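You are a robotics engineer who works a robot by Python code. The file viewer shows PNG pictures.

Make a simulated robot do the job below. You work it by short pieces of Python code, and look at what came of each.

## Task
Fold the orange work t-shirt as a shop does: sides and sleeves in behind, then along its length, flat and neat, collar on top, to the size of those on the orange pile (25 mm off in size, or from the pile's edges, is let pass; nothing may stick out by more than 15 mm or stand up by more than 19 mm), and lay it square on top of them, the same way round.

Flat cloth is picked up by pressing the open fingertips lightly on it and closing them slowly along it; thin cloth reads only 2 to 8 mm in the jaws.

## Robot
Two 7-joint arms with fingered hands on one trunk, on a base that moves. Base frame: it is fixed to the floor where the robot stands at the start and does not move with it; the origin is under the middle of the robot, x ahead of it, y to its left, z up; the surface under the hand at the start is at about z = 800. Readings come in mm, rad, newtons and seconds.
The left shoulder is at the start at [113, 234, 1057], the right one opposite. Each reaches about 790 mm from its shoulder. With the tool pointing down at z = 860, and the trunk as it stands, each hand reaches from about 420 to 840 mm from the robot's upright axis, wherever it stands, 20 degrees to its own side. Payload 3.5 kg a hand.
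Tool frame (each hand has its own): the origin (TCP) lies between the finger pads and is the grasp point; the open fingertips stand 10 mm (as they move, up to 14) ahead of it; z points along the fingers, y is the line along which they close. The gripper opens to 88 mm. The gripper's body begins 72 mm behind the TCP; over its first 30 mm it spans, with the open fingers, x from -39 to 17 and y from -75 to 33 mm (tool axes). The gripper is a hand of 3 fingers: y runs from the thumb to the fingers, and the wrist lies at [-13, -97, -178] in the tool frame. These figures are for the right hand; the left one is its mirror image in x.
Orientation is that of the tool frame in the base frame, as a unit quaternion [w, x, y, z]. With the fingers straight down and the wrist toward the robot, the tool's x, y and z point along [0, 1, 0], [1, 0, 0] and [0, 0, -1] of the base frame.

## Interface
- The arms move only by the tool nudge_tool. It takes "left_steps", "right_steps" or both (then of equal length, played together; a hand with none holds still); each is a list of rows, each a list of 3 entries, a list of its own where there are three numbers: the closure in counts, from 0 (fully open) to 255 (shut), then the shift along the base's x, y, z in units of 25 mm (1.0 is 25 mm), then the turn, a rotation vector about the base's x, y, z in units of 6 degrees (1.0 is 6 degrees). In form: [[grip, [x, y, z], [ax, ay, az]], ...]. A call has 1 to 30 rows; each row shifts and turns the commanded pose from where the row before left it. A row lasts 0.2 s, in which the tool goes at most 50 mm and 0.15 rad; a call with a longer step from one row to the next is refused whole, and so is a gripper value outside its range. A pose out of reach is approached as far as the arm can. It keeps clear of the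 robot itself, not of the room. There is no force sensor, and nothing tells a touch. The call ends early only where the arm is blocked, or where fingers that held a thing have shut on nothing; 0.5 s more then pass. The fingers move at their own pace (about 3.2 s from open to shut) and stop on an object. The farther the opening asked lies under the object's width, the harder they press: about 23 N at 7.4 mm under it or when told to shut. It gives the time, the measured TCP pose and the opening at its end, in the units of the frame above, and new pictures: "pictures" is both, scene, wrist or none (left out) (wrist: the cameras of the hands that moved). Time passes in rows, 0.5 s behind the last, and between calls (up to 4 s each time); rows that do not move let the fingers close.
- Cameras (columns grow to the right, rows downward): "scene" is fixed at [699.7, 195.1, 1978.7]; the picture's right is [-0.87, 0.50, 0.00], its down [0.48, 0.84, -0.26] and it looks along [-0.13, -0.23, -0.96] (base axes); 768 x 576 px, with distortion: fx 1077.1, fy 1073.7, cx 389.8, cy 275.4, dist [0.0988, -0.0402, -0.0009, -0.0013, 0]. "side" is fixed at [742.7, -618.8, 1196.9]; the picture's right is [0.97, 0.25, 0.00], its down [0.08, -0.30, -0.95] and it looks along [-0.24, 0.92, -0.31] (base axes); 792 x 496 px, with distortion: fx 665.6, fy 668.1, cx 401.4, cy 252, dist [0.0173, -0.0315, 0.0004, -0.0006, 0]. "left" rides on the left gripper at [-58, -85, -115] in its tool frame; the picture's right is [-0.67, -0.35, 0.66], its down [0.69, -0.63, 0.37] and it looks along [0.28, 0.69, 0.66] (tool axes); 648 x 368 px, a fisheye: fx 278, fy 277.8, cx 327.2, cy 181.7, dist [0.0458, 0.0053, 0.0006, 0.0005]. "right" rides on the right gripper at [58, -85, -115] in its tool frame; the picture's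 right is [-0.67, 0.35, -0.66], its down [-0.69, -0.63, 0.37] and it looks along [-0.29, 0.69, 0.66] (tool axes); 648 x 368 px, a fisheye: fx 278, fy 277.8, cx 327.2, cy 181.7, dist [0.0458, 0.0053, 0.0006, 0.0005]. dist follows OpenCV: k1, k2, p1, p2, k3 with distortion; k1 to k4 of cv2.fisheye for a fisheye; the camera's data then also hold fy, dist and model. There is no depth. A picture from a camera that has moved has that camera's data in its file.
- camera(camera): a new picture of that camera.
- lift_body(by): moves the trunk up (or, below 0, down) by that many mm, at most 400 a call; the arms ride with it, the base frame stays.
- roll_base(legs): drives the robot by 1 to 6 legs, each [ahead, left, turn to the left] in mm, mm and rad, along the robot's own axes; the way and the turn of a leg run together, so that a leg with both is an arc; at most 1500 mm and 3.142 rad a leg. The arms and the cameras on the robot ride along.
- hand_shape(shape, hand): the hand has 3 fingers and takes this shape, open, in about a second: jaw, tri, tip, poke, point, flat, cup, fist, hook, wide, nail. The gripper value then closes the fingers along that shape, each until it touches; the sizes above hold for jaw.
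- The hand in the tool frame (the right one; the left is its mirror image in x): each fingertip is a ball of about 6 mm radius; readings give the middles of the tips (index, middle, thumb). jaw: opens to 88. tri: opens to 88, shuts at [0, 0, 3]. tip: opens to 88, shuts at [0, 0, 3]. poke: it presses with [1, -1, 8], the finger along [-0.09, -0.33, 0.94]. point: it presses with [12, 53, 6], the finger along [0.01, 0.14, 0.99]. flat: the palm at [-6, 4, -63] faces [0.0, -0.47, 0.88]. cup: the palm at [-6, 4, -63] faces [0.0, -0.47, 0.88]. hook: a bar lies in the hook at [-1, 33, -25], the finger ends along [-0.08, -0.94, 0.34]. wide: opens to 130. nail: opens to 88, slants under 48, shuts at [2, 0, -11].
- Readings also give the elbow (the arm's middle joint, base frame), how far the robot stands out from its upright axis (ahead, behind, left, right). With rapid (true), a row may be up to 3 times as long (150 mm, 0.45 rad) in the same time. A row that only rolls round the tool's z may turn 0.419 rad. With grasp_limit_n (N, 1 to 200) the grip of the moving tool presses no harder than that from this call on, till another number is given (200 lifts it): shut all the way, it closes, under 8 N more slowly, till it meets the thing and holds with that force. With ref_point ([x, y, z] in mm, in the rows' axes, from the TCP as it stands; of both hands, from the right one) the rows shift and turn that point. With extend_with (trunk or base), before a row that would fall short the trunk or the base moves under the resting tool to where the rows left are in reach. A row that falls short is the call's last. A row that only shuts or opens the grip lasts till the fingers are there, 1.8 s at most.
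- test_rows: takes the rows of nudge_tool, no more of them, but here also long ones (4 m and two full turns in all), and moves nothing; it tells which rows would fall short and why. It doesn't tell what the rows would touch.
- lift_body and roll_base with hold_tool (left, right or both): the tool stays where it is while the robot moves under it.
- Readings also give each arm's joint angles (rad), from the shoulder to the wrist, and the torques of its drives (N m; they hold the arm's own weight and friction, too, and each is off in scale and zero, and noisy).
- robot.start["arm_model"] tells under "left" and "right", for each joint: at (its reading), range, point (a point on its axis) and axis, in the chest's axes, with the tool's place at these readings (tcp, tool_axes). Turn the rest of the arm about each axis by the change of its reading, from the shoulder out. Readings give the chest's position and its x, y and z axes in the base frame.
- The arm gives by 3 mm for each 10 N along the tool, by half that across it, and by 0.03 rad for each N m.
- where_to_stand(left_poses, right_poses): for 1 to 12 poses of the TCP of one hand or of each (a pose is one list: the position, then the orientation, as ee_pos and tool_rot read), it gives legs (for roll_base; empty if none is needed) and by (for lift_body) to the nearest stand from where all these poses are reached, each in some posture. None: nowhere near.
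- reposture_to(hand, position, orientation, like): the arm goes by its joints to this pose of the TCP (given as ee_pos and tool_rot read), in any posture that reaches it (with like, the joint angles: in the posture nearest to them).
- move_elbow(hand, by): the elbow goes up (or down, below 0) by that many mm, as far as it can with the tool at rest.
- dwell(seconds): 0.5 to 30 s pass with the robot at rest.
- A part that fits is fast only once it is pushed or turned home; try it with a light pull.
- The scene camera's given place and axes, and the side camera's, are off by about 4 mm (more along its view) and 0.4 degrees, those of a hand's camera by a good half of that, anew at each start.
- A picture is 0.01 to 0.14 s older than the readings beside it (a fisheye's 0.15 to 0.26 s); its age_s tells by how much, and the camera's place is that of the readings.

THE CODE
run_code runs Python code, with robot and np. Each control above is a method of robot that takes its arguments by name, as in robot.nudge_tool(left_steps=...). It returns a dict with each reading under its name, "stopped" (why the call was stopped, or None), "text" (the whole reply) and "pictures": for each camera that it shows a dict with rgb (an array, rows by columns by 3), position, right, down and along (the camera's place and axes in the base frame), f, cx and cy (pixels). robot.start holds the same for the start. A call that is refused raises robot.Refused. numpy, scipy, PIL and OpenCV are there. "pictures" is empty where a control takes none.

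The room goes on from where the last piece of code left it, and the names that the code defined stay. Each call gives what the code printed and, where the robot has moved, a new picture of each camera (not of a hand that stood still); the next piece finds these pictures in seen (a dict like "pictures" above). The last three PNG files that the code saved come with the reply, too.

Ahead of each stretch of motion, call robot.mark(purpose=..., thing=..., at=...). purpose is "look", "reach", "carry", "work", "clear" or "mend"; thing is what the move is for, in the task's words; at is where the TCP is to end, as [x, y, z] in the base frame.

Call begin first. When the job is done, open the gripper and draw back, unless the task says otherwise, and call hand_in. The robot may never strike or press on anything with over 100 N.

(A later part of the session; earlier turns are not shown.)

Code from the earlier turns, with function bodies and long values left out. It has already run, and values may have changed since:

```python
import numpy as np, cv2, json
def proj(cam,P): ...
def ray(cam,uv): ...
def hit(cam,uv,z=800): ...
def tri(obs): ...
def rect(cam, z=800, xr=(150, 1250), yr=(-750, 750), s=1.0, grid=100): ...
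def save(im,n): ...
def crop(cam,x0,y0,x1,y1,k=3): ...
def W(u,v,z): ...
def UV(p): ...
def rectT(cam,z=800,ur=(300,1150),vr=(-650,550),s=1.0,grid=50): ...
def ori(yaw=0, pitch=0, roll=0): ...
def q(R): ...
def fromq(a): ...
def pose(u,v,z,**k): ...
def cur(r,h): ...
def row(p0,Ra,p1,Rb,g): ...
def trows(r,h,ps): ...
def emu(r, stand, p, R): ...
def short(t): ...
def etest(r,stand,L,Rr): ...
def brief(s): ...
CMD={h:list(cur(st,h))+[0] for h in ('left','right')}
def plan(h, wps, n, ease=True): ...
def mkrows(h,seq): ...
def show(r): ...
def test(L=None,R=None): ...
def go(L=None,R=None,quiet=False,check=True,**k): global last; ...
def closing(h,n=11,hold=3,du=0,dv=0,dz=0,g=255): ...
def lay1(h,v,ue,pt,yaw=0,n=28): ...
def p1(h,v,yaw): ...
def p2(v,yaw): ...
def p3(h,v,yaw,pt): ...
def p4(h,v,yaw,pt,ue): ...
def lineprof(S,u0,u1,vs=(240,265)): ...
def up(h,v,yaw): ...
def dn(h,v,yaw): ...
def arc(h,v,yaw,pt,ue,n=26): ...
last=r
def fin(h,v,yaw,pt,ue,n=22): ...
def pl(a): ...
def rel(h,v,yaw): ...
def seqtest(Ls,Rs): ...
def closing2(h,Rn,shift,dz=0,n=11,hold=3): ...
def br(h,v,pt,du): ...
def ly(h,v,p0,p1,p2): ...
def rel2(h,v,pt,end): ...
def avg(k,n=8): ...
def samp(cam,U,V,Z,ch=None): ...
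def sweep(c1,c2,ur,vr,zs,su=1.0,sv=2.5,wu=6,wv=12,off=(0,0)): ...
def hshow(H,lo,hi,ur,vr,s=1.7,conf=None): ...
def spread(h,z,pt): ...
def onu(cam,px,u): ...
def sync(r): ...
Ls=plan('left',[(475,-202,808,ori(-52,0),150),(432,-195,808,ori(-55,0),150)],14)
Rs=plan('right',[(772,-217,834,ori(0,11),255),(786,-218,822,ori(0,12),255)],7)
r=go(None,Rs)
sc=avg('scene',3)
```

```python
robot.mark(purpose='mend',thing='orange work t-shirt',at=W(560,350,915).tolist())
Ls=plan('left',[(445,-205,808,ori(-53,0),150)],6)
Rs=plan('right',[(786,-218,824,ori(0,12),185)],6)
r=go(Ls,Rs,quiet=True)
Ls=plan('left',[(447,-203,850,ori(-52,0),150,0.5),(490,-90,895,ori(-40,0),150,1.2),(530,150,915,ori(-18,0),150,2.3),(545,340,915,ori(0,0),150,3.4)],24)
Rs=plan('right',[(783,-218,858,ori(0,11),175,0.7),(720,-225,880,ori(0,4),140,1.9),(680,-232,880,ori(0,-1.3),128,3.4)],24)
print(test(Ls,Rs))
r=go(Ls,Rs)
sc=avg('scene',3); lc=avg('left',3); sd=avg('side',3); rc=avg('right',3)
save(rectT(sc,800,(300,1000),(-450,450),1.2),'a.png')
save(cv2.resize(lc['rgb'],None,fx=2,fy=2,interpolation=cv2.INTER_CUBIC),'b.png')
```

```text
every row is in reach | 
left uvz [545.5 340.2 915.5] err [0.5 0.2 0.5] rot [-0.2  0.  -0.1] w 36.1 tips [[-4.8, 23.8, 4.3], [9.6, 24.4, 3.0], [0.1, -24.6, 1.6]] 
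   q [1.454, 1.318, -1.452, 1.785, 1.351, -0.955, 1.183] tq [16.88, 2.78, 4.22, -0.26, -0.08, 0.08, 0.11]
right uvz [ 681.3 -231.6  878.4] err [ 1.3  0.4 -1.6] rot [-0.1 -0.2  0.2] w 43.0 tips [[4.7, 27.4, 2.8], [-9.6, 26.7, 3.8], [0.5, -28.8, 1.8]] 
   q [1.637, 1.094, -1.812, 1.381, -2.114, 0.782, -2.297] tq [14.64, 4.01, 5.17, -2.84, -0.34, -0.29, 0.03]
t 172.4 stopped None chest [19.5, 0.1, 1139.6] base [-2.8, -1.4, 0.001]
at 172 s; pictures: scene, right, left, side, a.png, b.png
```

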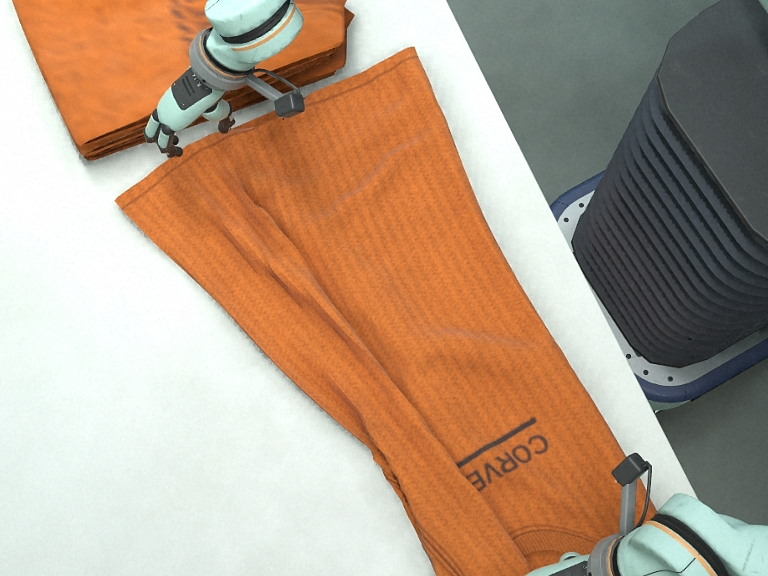

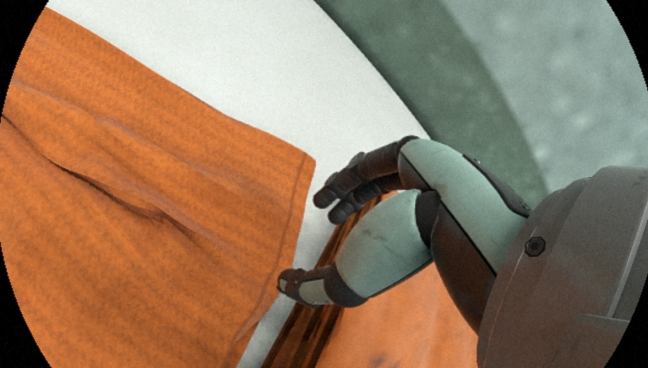

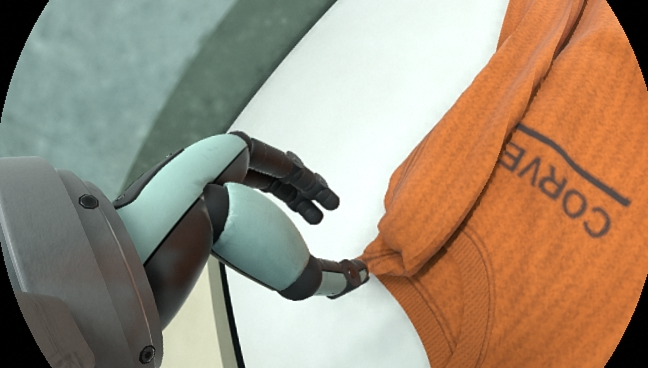

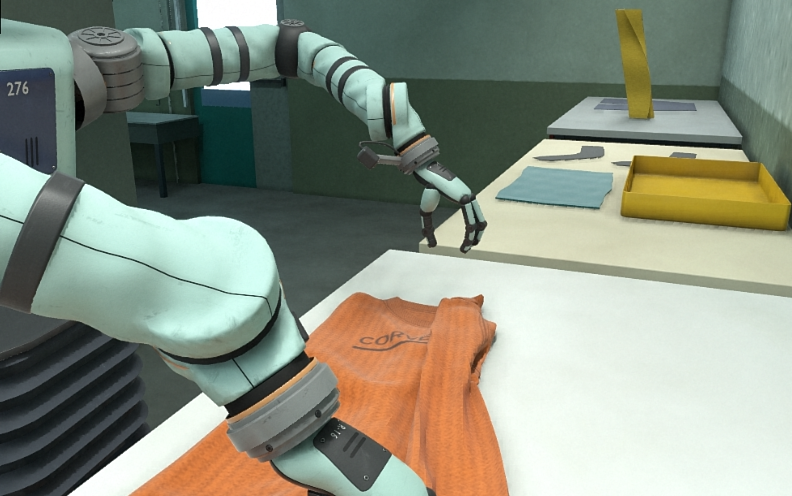

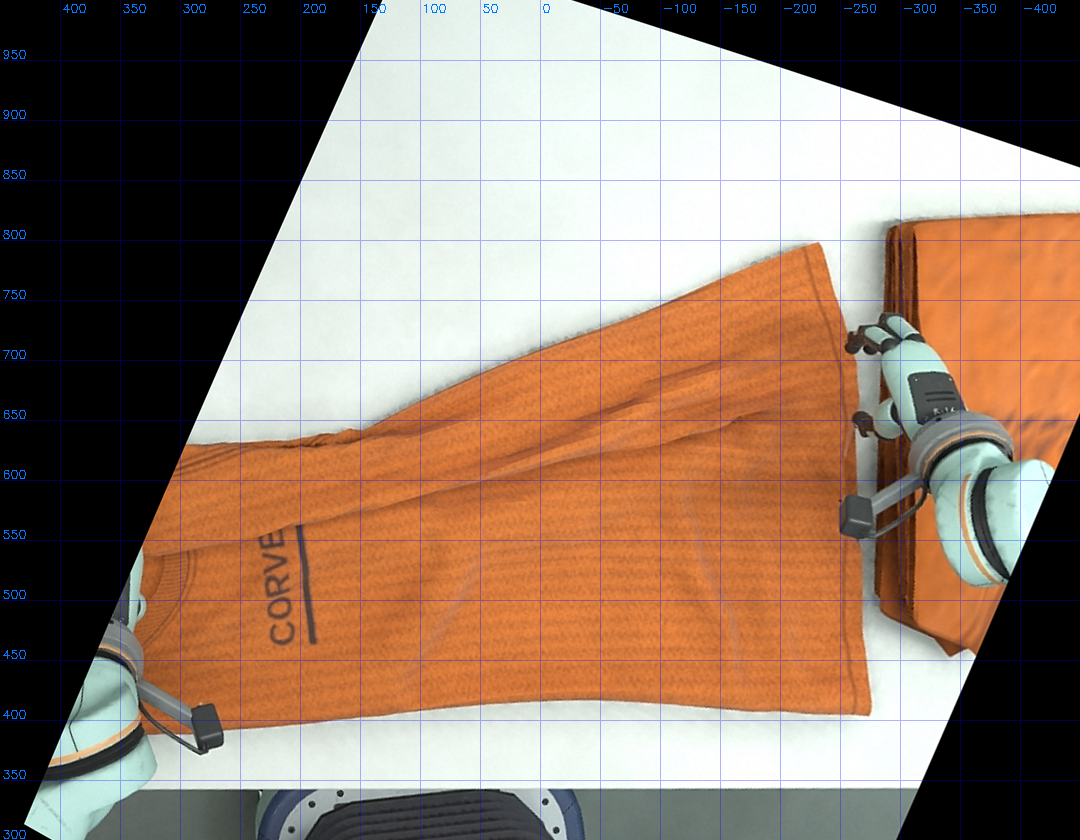

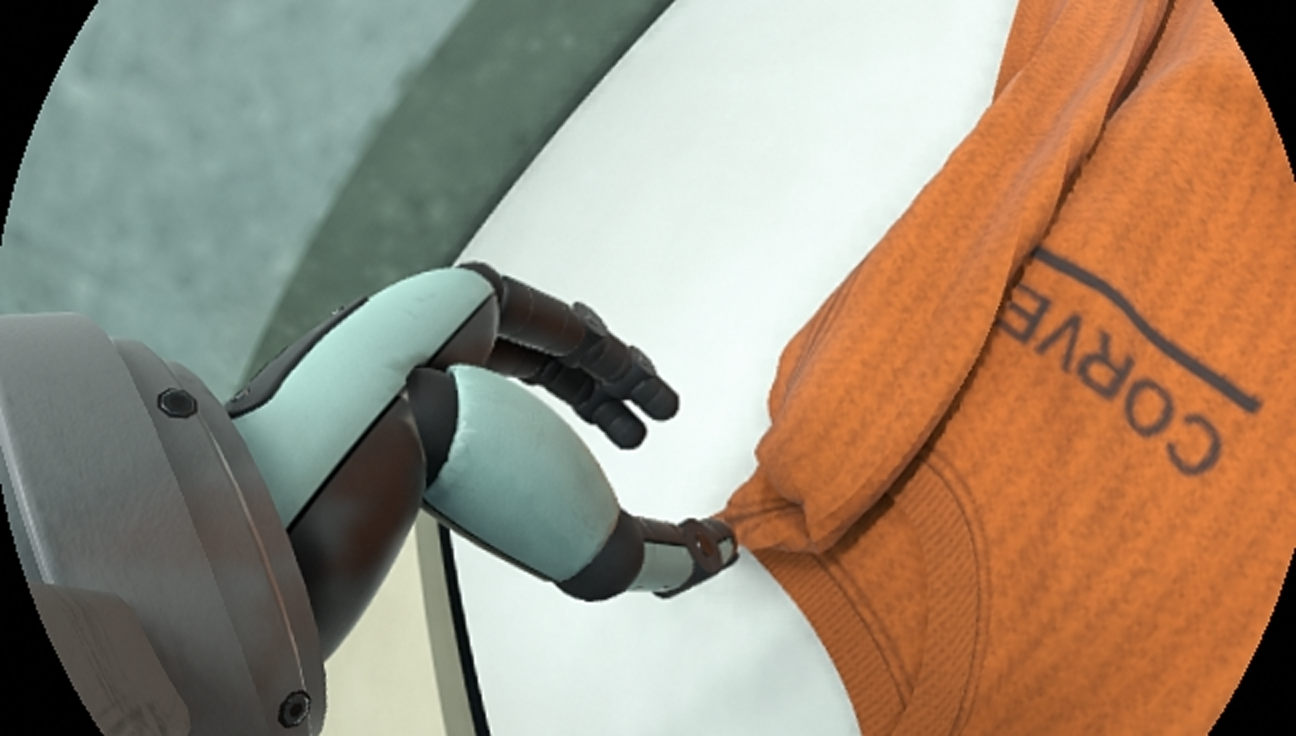

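```python
lc=avg('left',8); sd=avg('side',8)
def enh(im,g=1.0):
    f=im.astype(np.float32); b=cv2.GaussianBlur(f,(0,0),12); return np.clip(f+1.2*(f-b),0,255).astype(np.uint8)
save(enh(crop(lc,340,140,500,330,6)),'a.png')
save(enh(crop(sd,340,280,520,400,7)),'b.png')
save(np.hstack([rectT(lc,805,(350,700),(150,450),2.2),rectT(lc,825,(350,700),(150,450),2.2)]),'c.png')
```

```text
at 172 s; pictures: a.png, b.png, c.png
```

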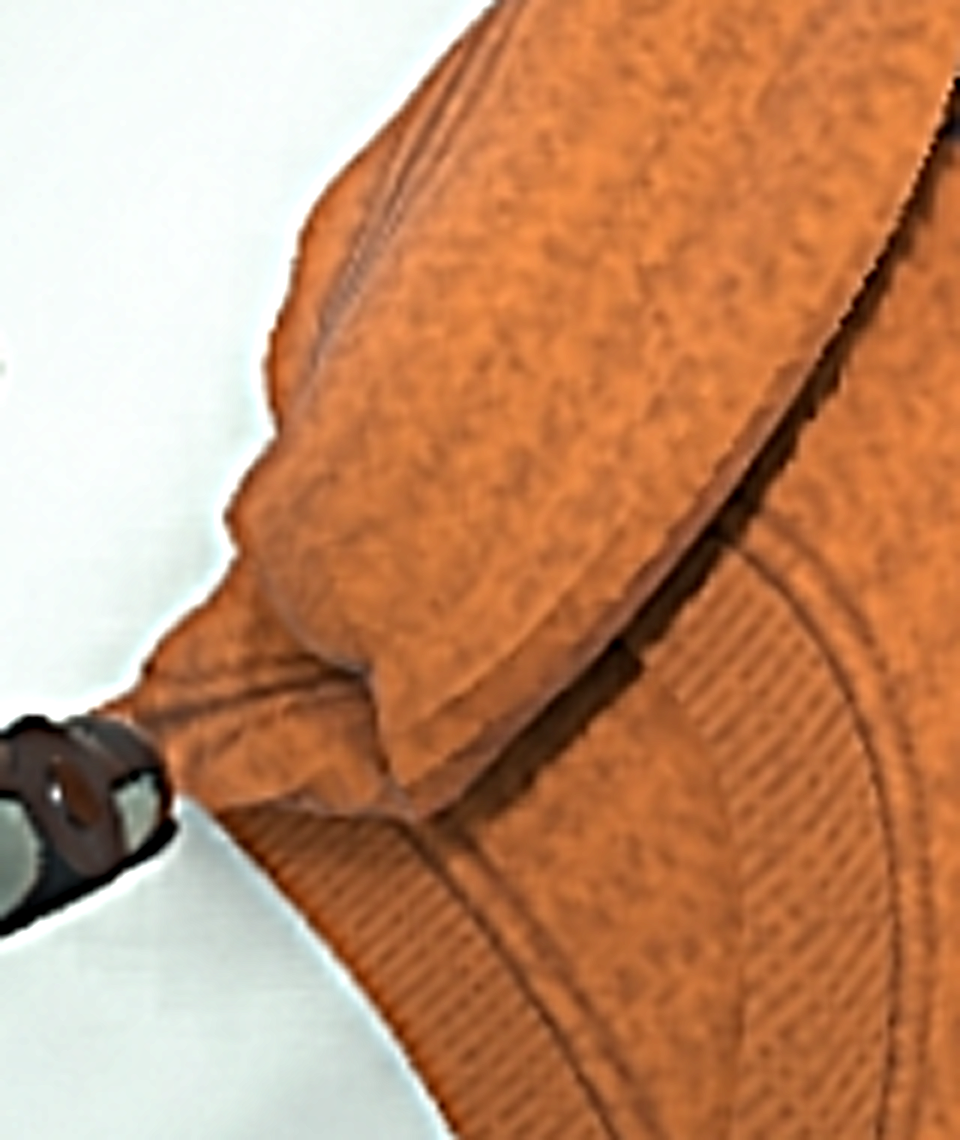

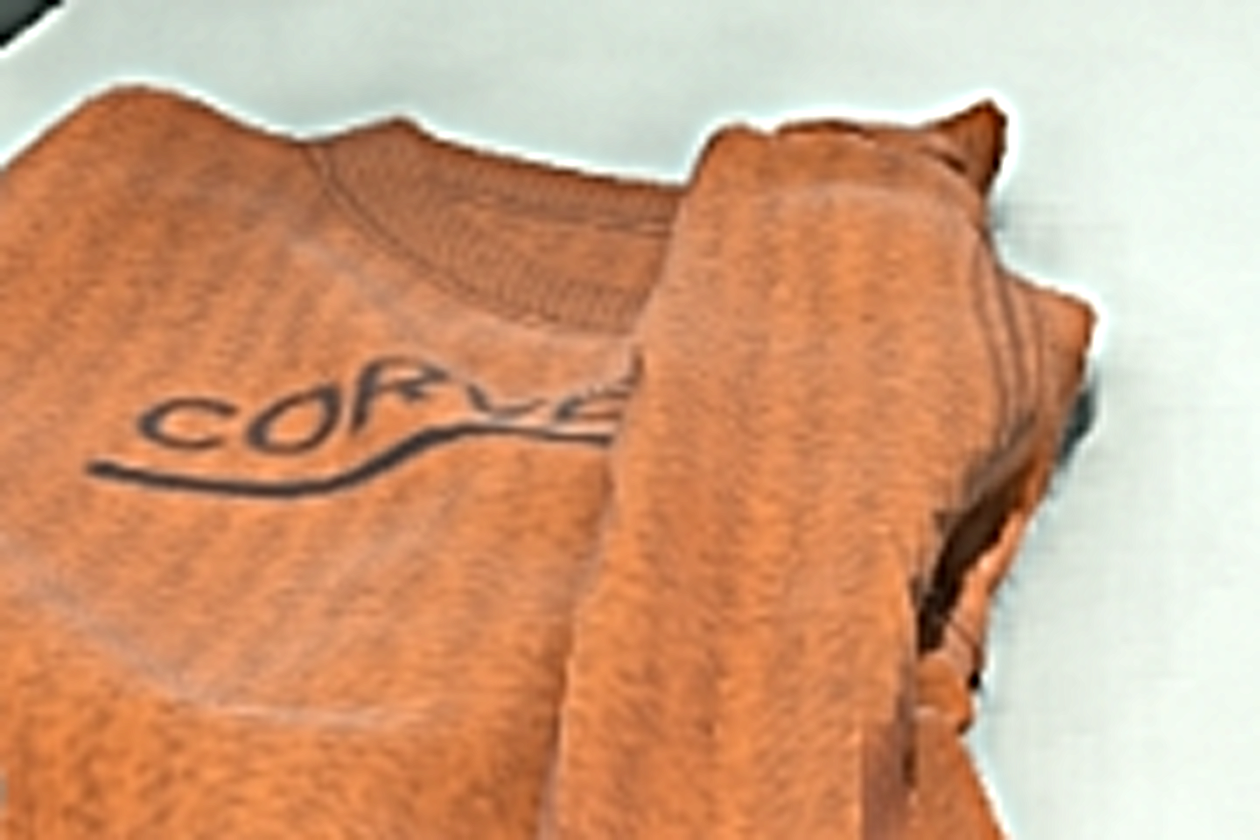

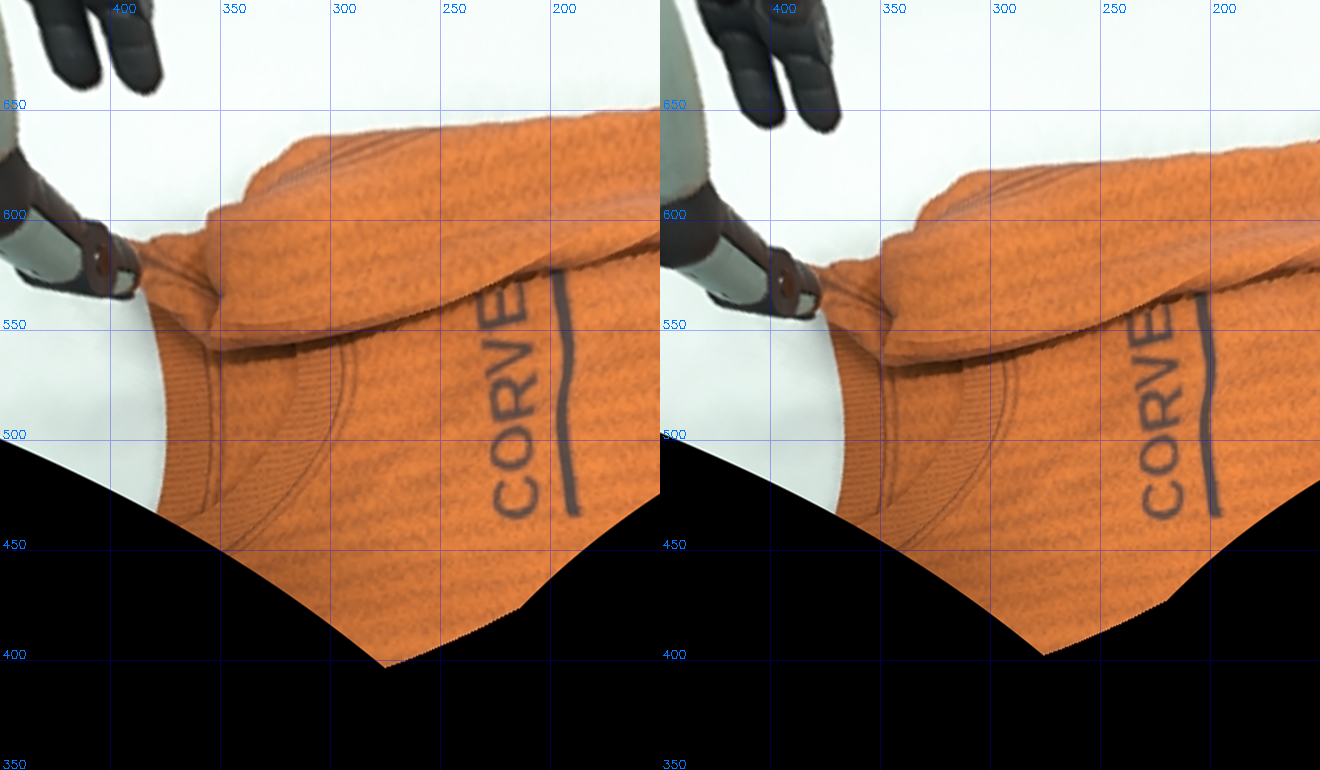

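```python
for name,a,b in [('tip',(356.7,259.2),(481.4,294.3)),('f2corner',(407.5,271.7),(442,298.6)),('f2corner b',(409,275),(440,301)),('shoulderpt',(378.3,225.8),(478,306)),('outer',(390.5,177),(496.5,323))]:
    p,e=tri([(lc,a),(sd,b)]); print(name,UV(p).round(1),e)
# print line near end as a check of the camera pair
save(np.hstack([enh(crop(lc,560,150,648,240,8)),cv2.resize(enh(crop(sd,340,320,428,365,8)),(704,720))]),'a.png')
zs=np.arange(796,850,1.0)
ur,vr=(380,680),(150,400)
S=sweep(lc,sd,ur,vr,zs,off=(0,0))
H=zs[S.argmax(0)]
save(hshow(H,800,845,ur,vr,s=2.6,conf=S.max(0)<0.3),'b.png')
ur,vr=(380,820),(-280,330)
sc=avg('scene',8)
S=sweep(sc,sd,ur,vr,zs,off=(-5,0))
H=zs[S.argmax(0)]
save(hshow(H,800,845,ur,vr,s=1.8,conf=S.max(0)<0.3),'c.png')
```

```text
tip [580.3 384.  823.3] [[-1.4, -0.6], [-0.8, 0.6]]
f2corner [534.6 345.3 826.8] [[3.8, 1.8], [2.0, -1.0]]
f2corner b [532.2 346.5 822.7] [[5.0, 2.3], [2.6, -1.3]]
shoulderpt [588.3 347.2 822.5] [[2.7, 1.1], [1.5, -1.0]]
outer [624.2 312.3 816. ] [[2.3, 0.9], [1.4, -1.0]]
at 172 s; pictures: a.png, b.png, c.png
```

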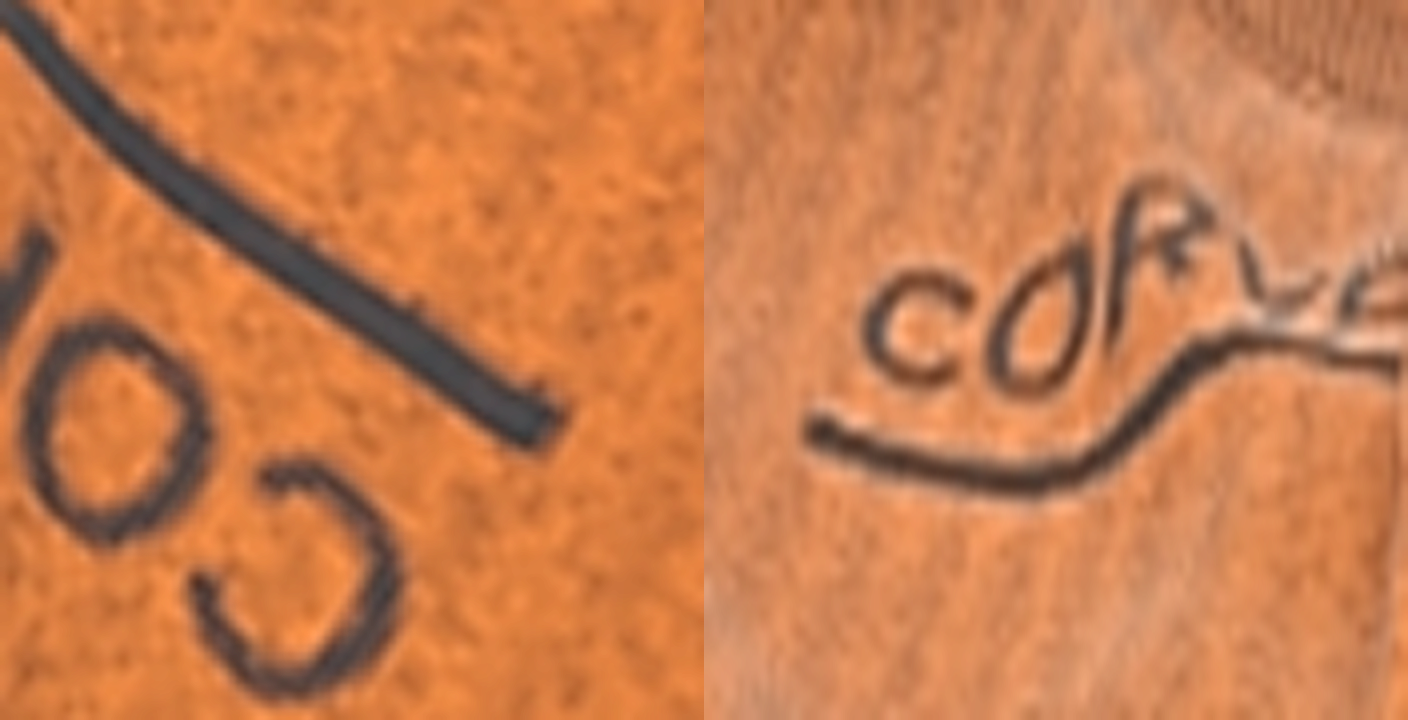

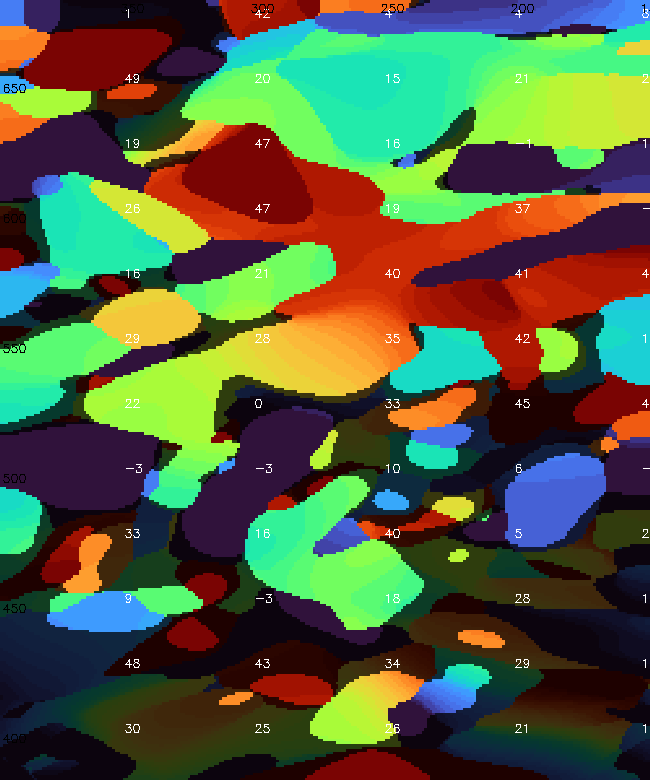

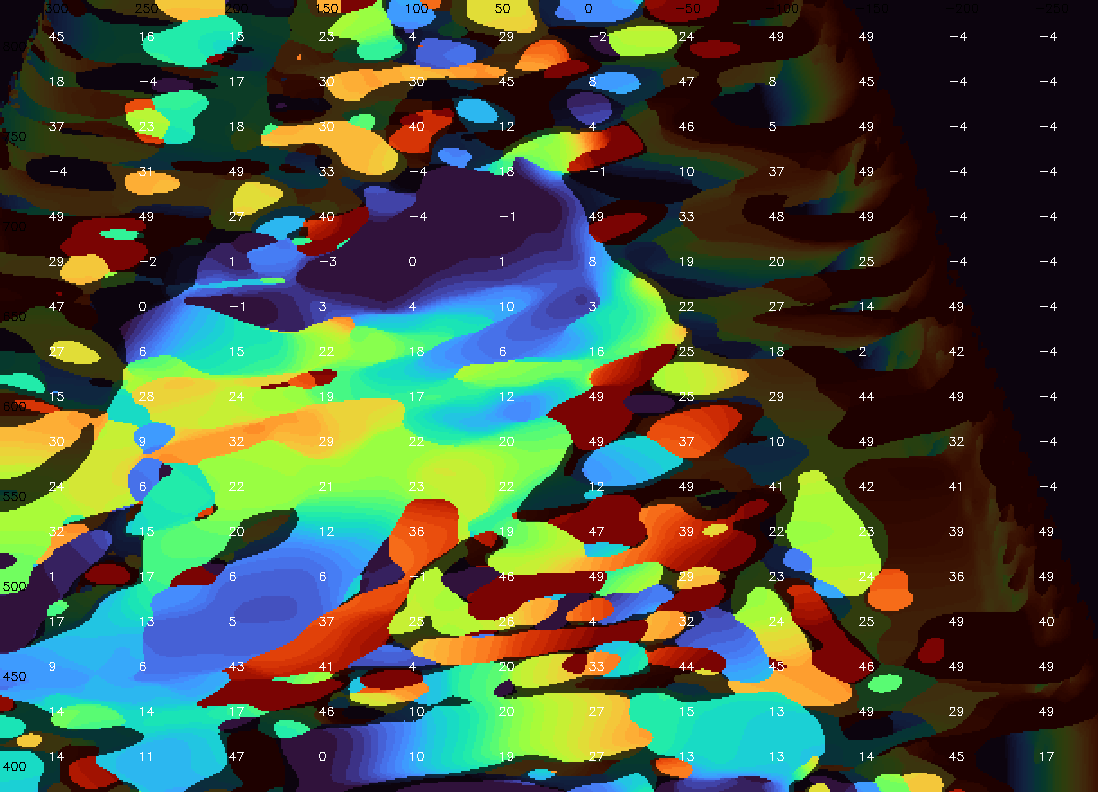

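```python
Ls=plan('left',[(520,332,875,ori(0,22),139,1.0),(524,330,838,ori(0,34),139,1.8),(550,330,827,ori(0,35),139,2.6)],14)
Rs=plan('right',[(677,-234,850,ori(0,-1.3),128,1.0),(677,-234,807,ori(0,-1.3),128,2.6)],14)
print(test(Ls,Rs))
rc=avg('right',6)
im=rectT(sc,802,(560,840),(-300,-100),3); im2=rectT(rc,802,(560,840),(-300,-100),3)
R=ori(0,-1.3)
for t in last['right_fingertips']:
    p=UV(W(677,-234,807)+R.apply(t)); print(p)
    for I in (im,im2): cv2.circle(I,(int((-100-p[1])*3),int((840-p[0])*3)),18,(0,255,0),1)
save(np.hstack([im,im2]),'a.png')
```

```text
every row is in reach | 
[ 704.32942296 -229.3         803.57908775]
[ 703.6069158  -243.6         802.59522628]
[ 648.16657565 -233.5         805.85385851]
at 172 s; pictures: scene, side, a.png
```

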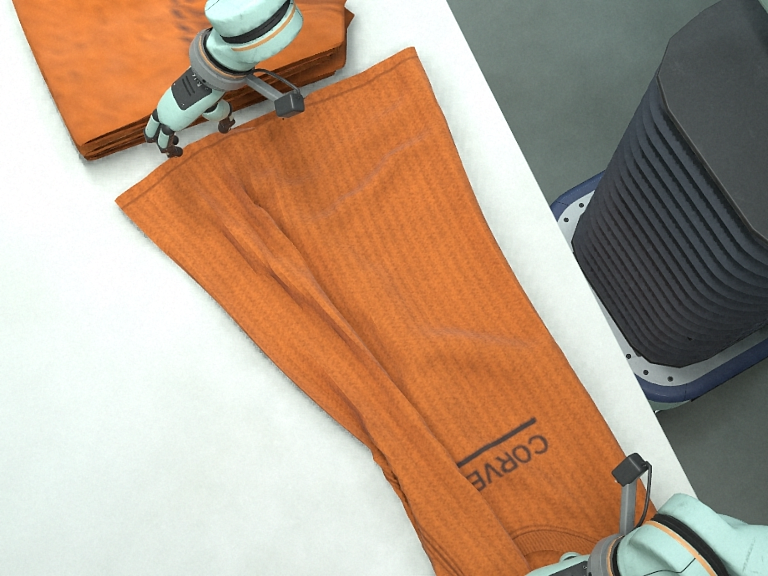

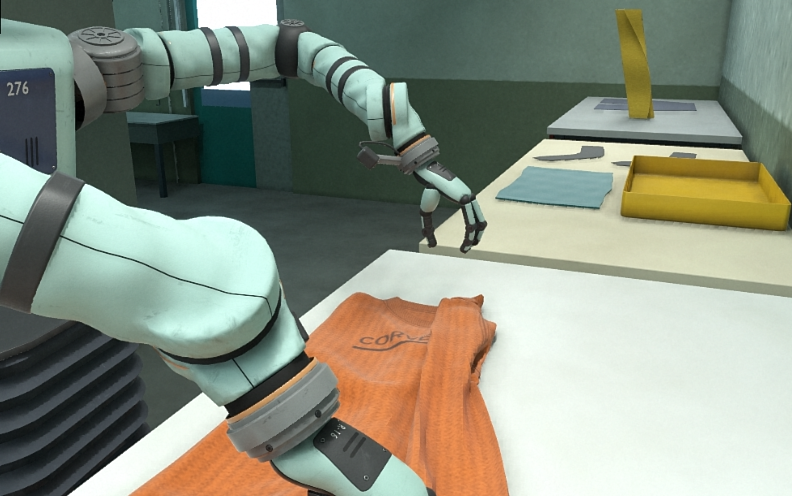

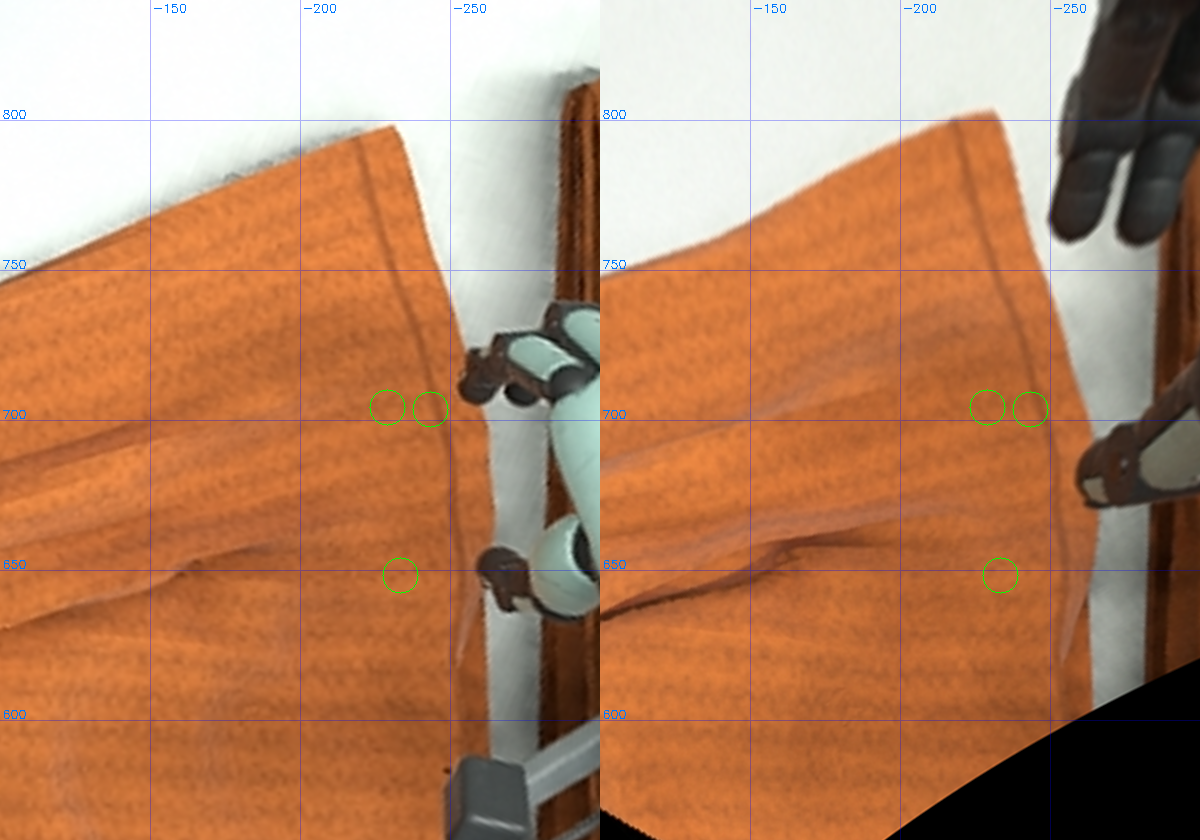

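```python
robot.mark(purpose='reach',thing='orange work t-shirt',at=W(550,330,827).tolist())
Rs=plan('right',[(679,-236,850,ori(0,-1.3),128,1.0),(679,-236,807,ori(0,-1.3),128,2.6)],14)
r=go(Ls,Rs)
lc=avg('left',6); sd=avg('side',6)
save(enh(crop(lc,260,150,460,340,5)),'a.png')
save(enh(crop(sd,340,240,520,380,7)),'b.png')
```

```text
left uvz [550.5 331.1 827.6] err [0.5 1.1 0.6] rot [ 0.1 -0.  -0.2] w 39.8 tips [[-5.2, 25.8, 2.3], [9.8, 25.4, 3.8], [-0.3, -26.0, 1.8]] 
   q [0.815, 1.171, -1.173, 1.833, -0.185, -0.848, 2.056] tq [14.54, 4.43, 3.57, 1.74, -0.27, -0.21, 0.14]
right uvz [ 681.4 -235.1  811.9] err [2.4 0.9 4.9] rot [-0.2 -0.9  0.2] w 43.7 tips [[5.3, 27.2, 3.9], [-9.3, 27.0, 2.8], [0.4, -29.7, 2.9]] 
   q [1.499, 1.007, -1.799, 1.274, -2.211, 0.668, -2.183] tq [8.34, 2.88, 0.99, -0.48, 0.32, 0.43, 0.01]
t 176.3 stopped None chest [17.3, 1.1, 1138.7] base [-2.8, -1.4, 0.001]
at 176 s; pictures: scene, right, left, side, a.png, b.png
```

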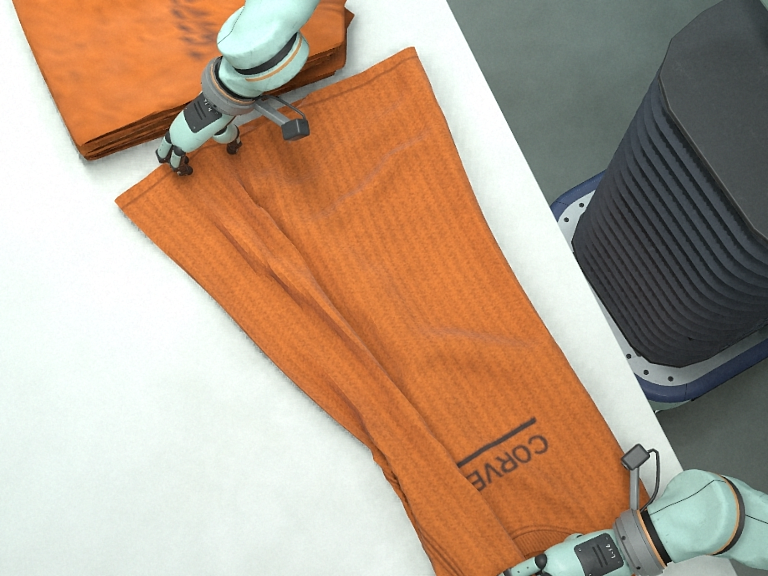

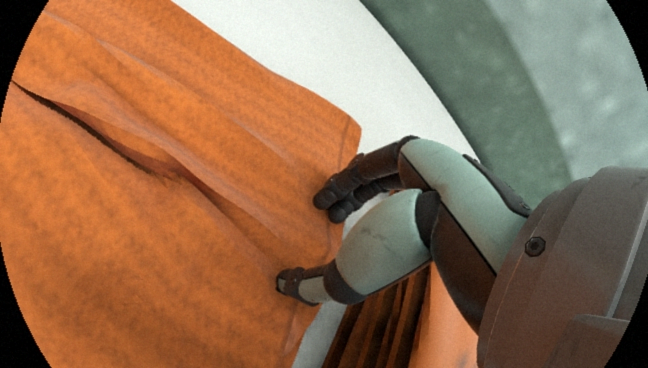

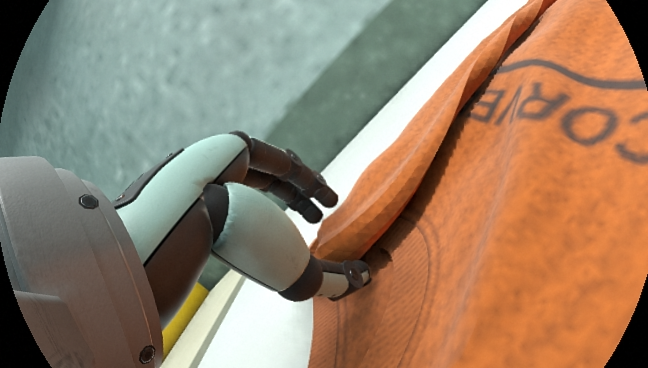

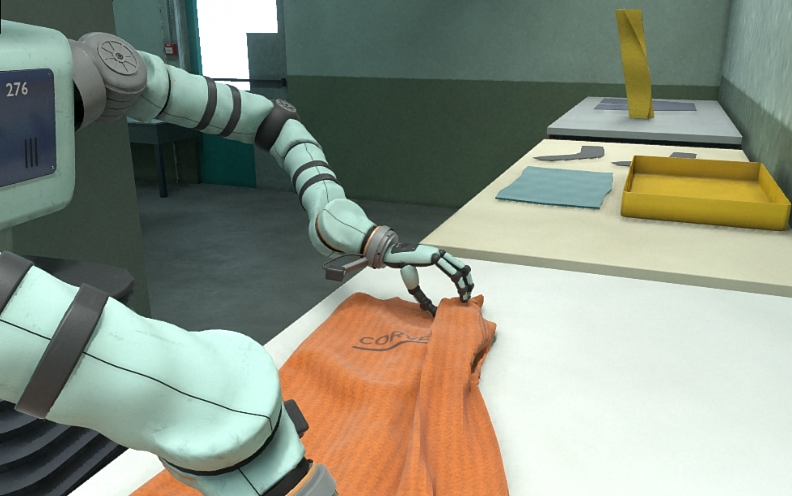

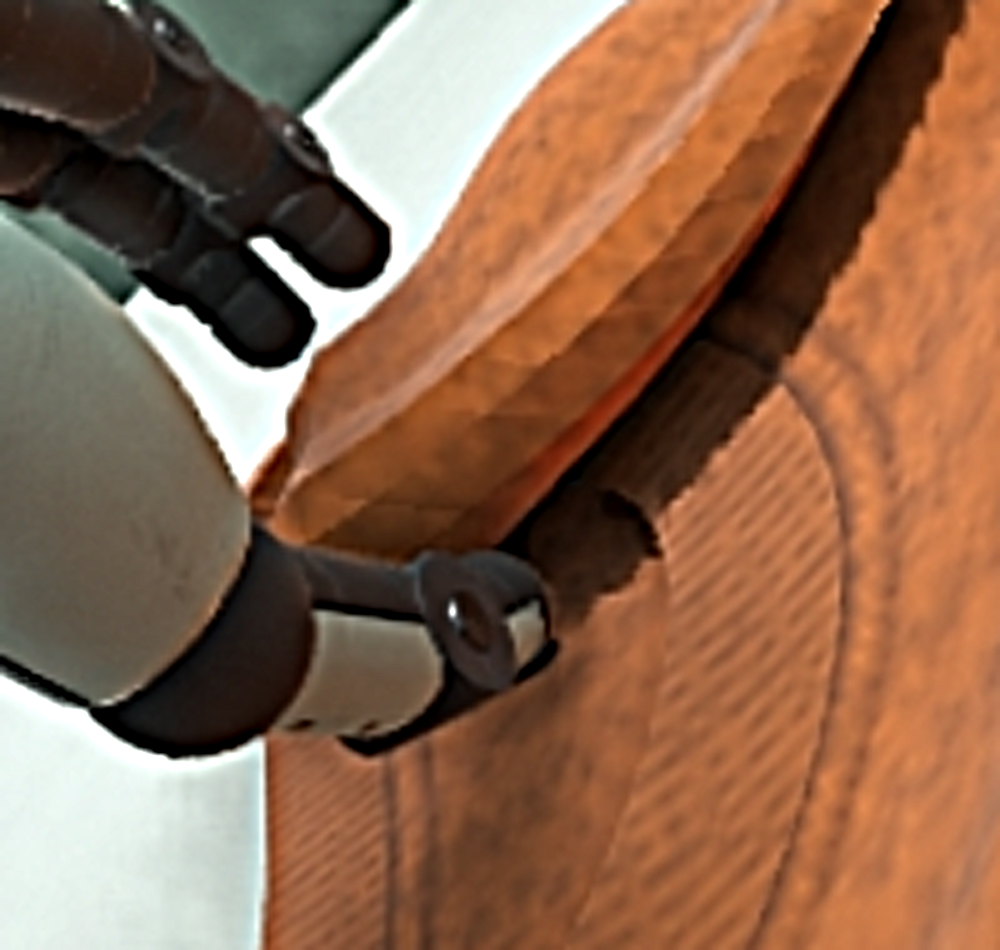

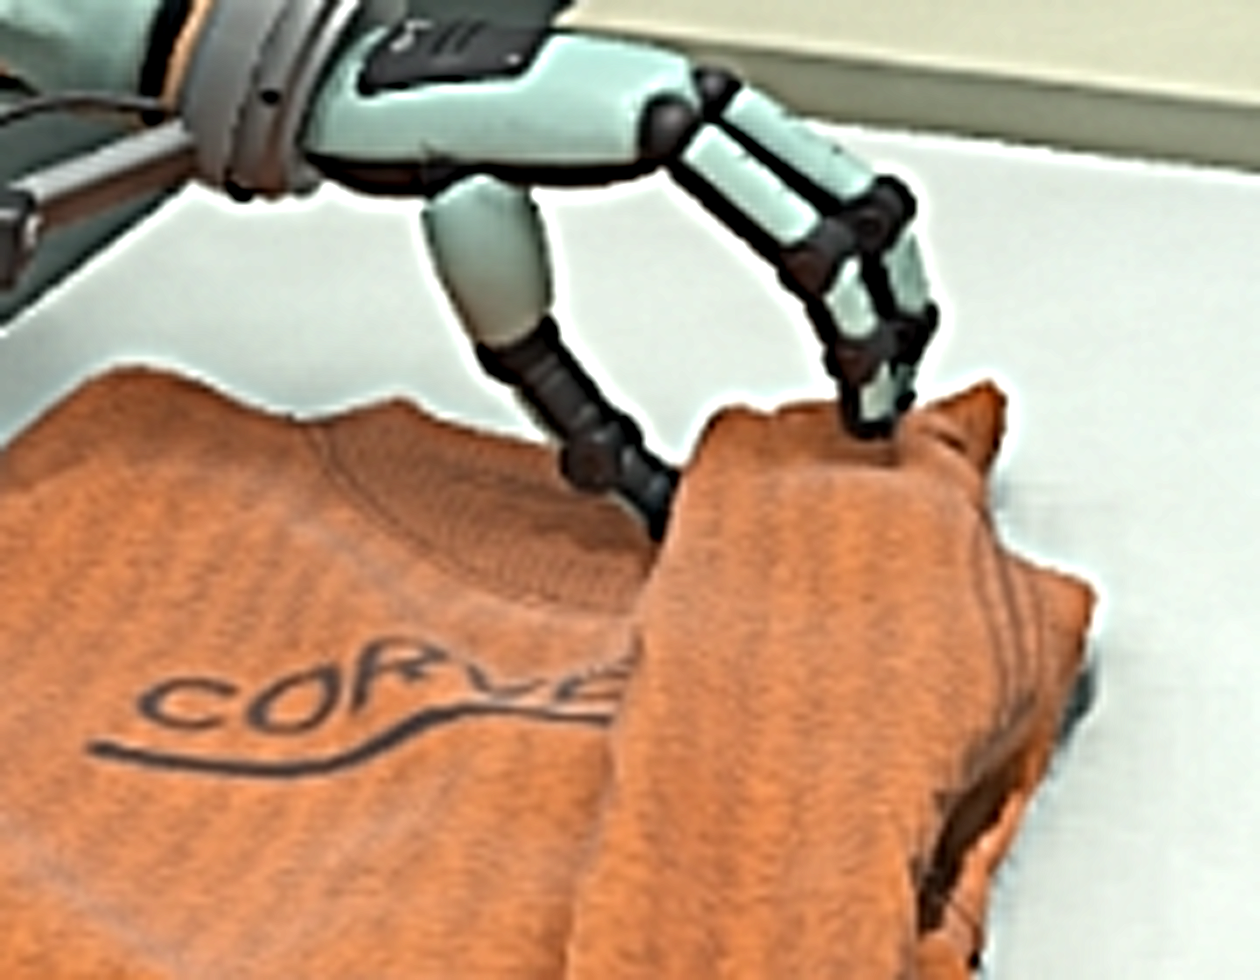

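```python
robot.mark(purpose='work',thing='orange work t-shirt',at=W(556,330,821).tolist())
p,R,g=CMD['left']
Ls=[(p+W(3,0,-2),R,g),(p+W(6,0,-3),R,g)]
for i in range(1,10):
    f=i/9; Ls.append((p+W(6,0,-3-3*f),R,g+(255-g)*f))
Ls+= [Ls[-1]]*3
Rs=closing('right',11,3)
r=go(Ls,Rs)
lc=avg('left',4); sd=avg('side',4); rc=avg('right',4)
save(np.hstack([enh(crop(lc,260,150,460,340,4)),enh(crop(rc,190,150,390,340,4))]),'a.png')
save(enh(crop(sd,340,240,520,380,6)),'b.png')
```

```text
left uvz [556.9 330.4 822.1] err [0.9 0.4 1.1] rot [ 0.1  0.  -0.3] w 4.6 tips [[-7.3, 8.9, 3.0], [8.1, 7.5, 1.7], [-2.5, -2.4, 0.4]] 
   q [0.817, 1.147, -1.173, 1.799, -0.197, -0.834, 2.053] tq [14.12, 4.47, 3.48, 1.92, -0.25, -0.14, 0.07]
right uvz [ 681.3 -234.2  810.3] err [2.3 1.8 3.3] rot [-0.1 -0.5  0.2] w 8.7 tips [[1.2, 8.4, 2.2], [-8.3, 7.8, 0.9], [-1.1, -3.5, 0.0]] 
   q [1.499, 1.005, -1.799, 1.272, -2.203, 0.67, -2.19] tq [9.42, 4.42, 1.26, -1.67, 0.03, 0.52, -0.1]
t 181.4 stopped None chest [18.3, 1.2, 1138.6] base [-2.8, -1.4, 0.001]
at 182 s; pictures: scene, right, left, side, a.png, b.png
```

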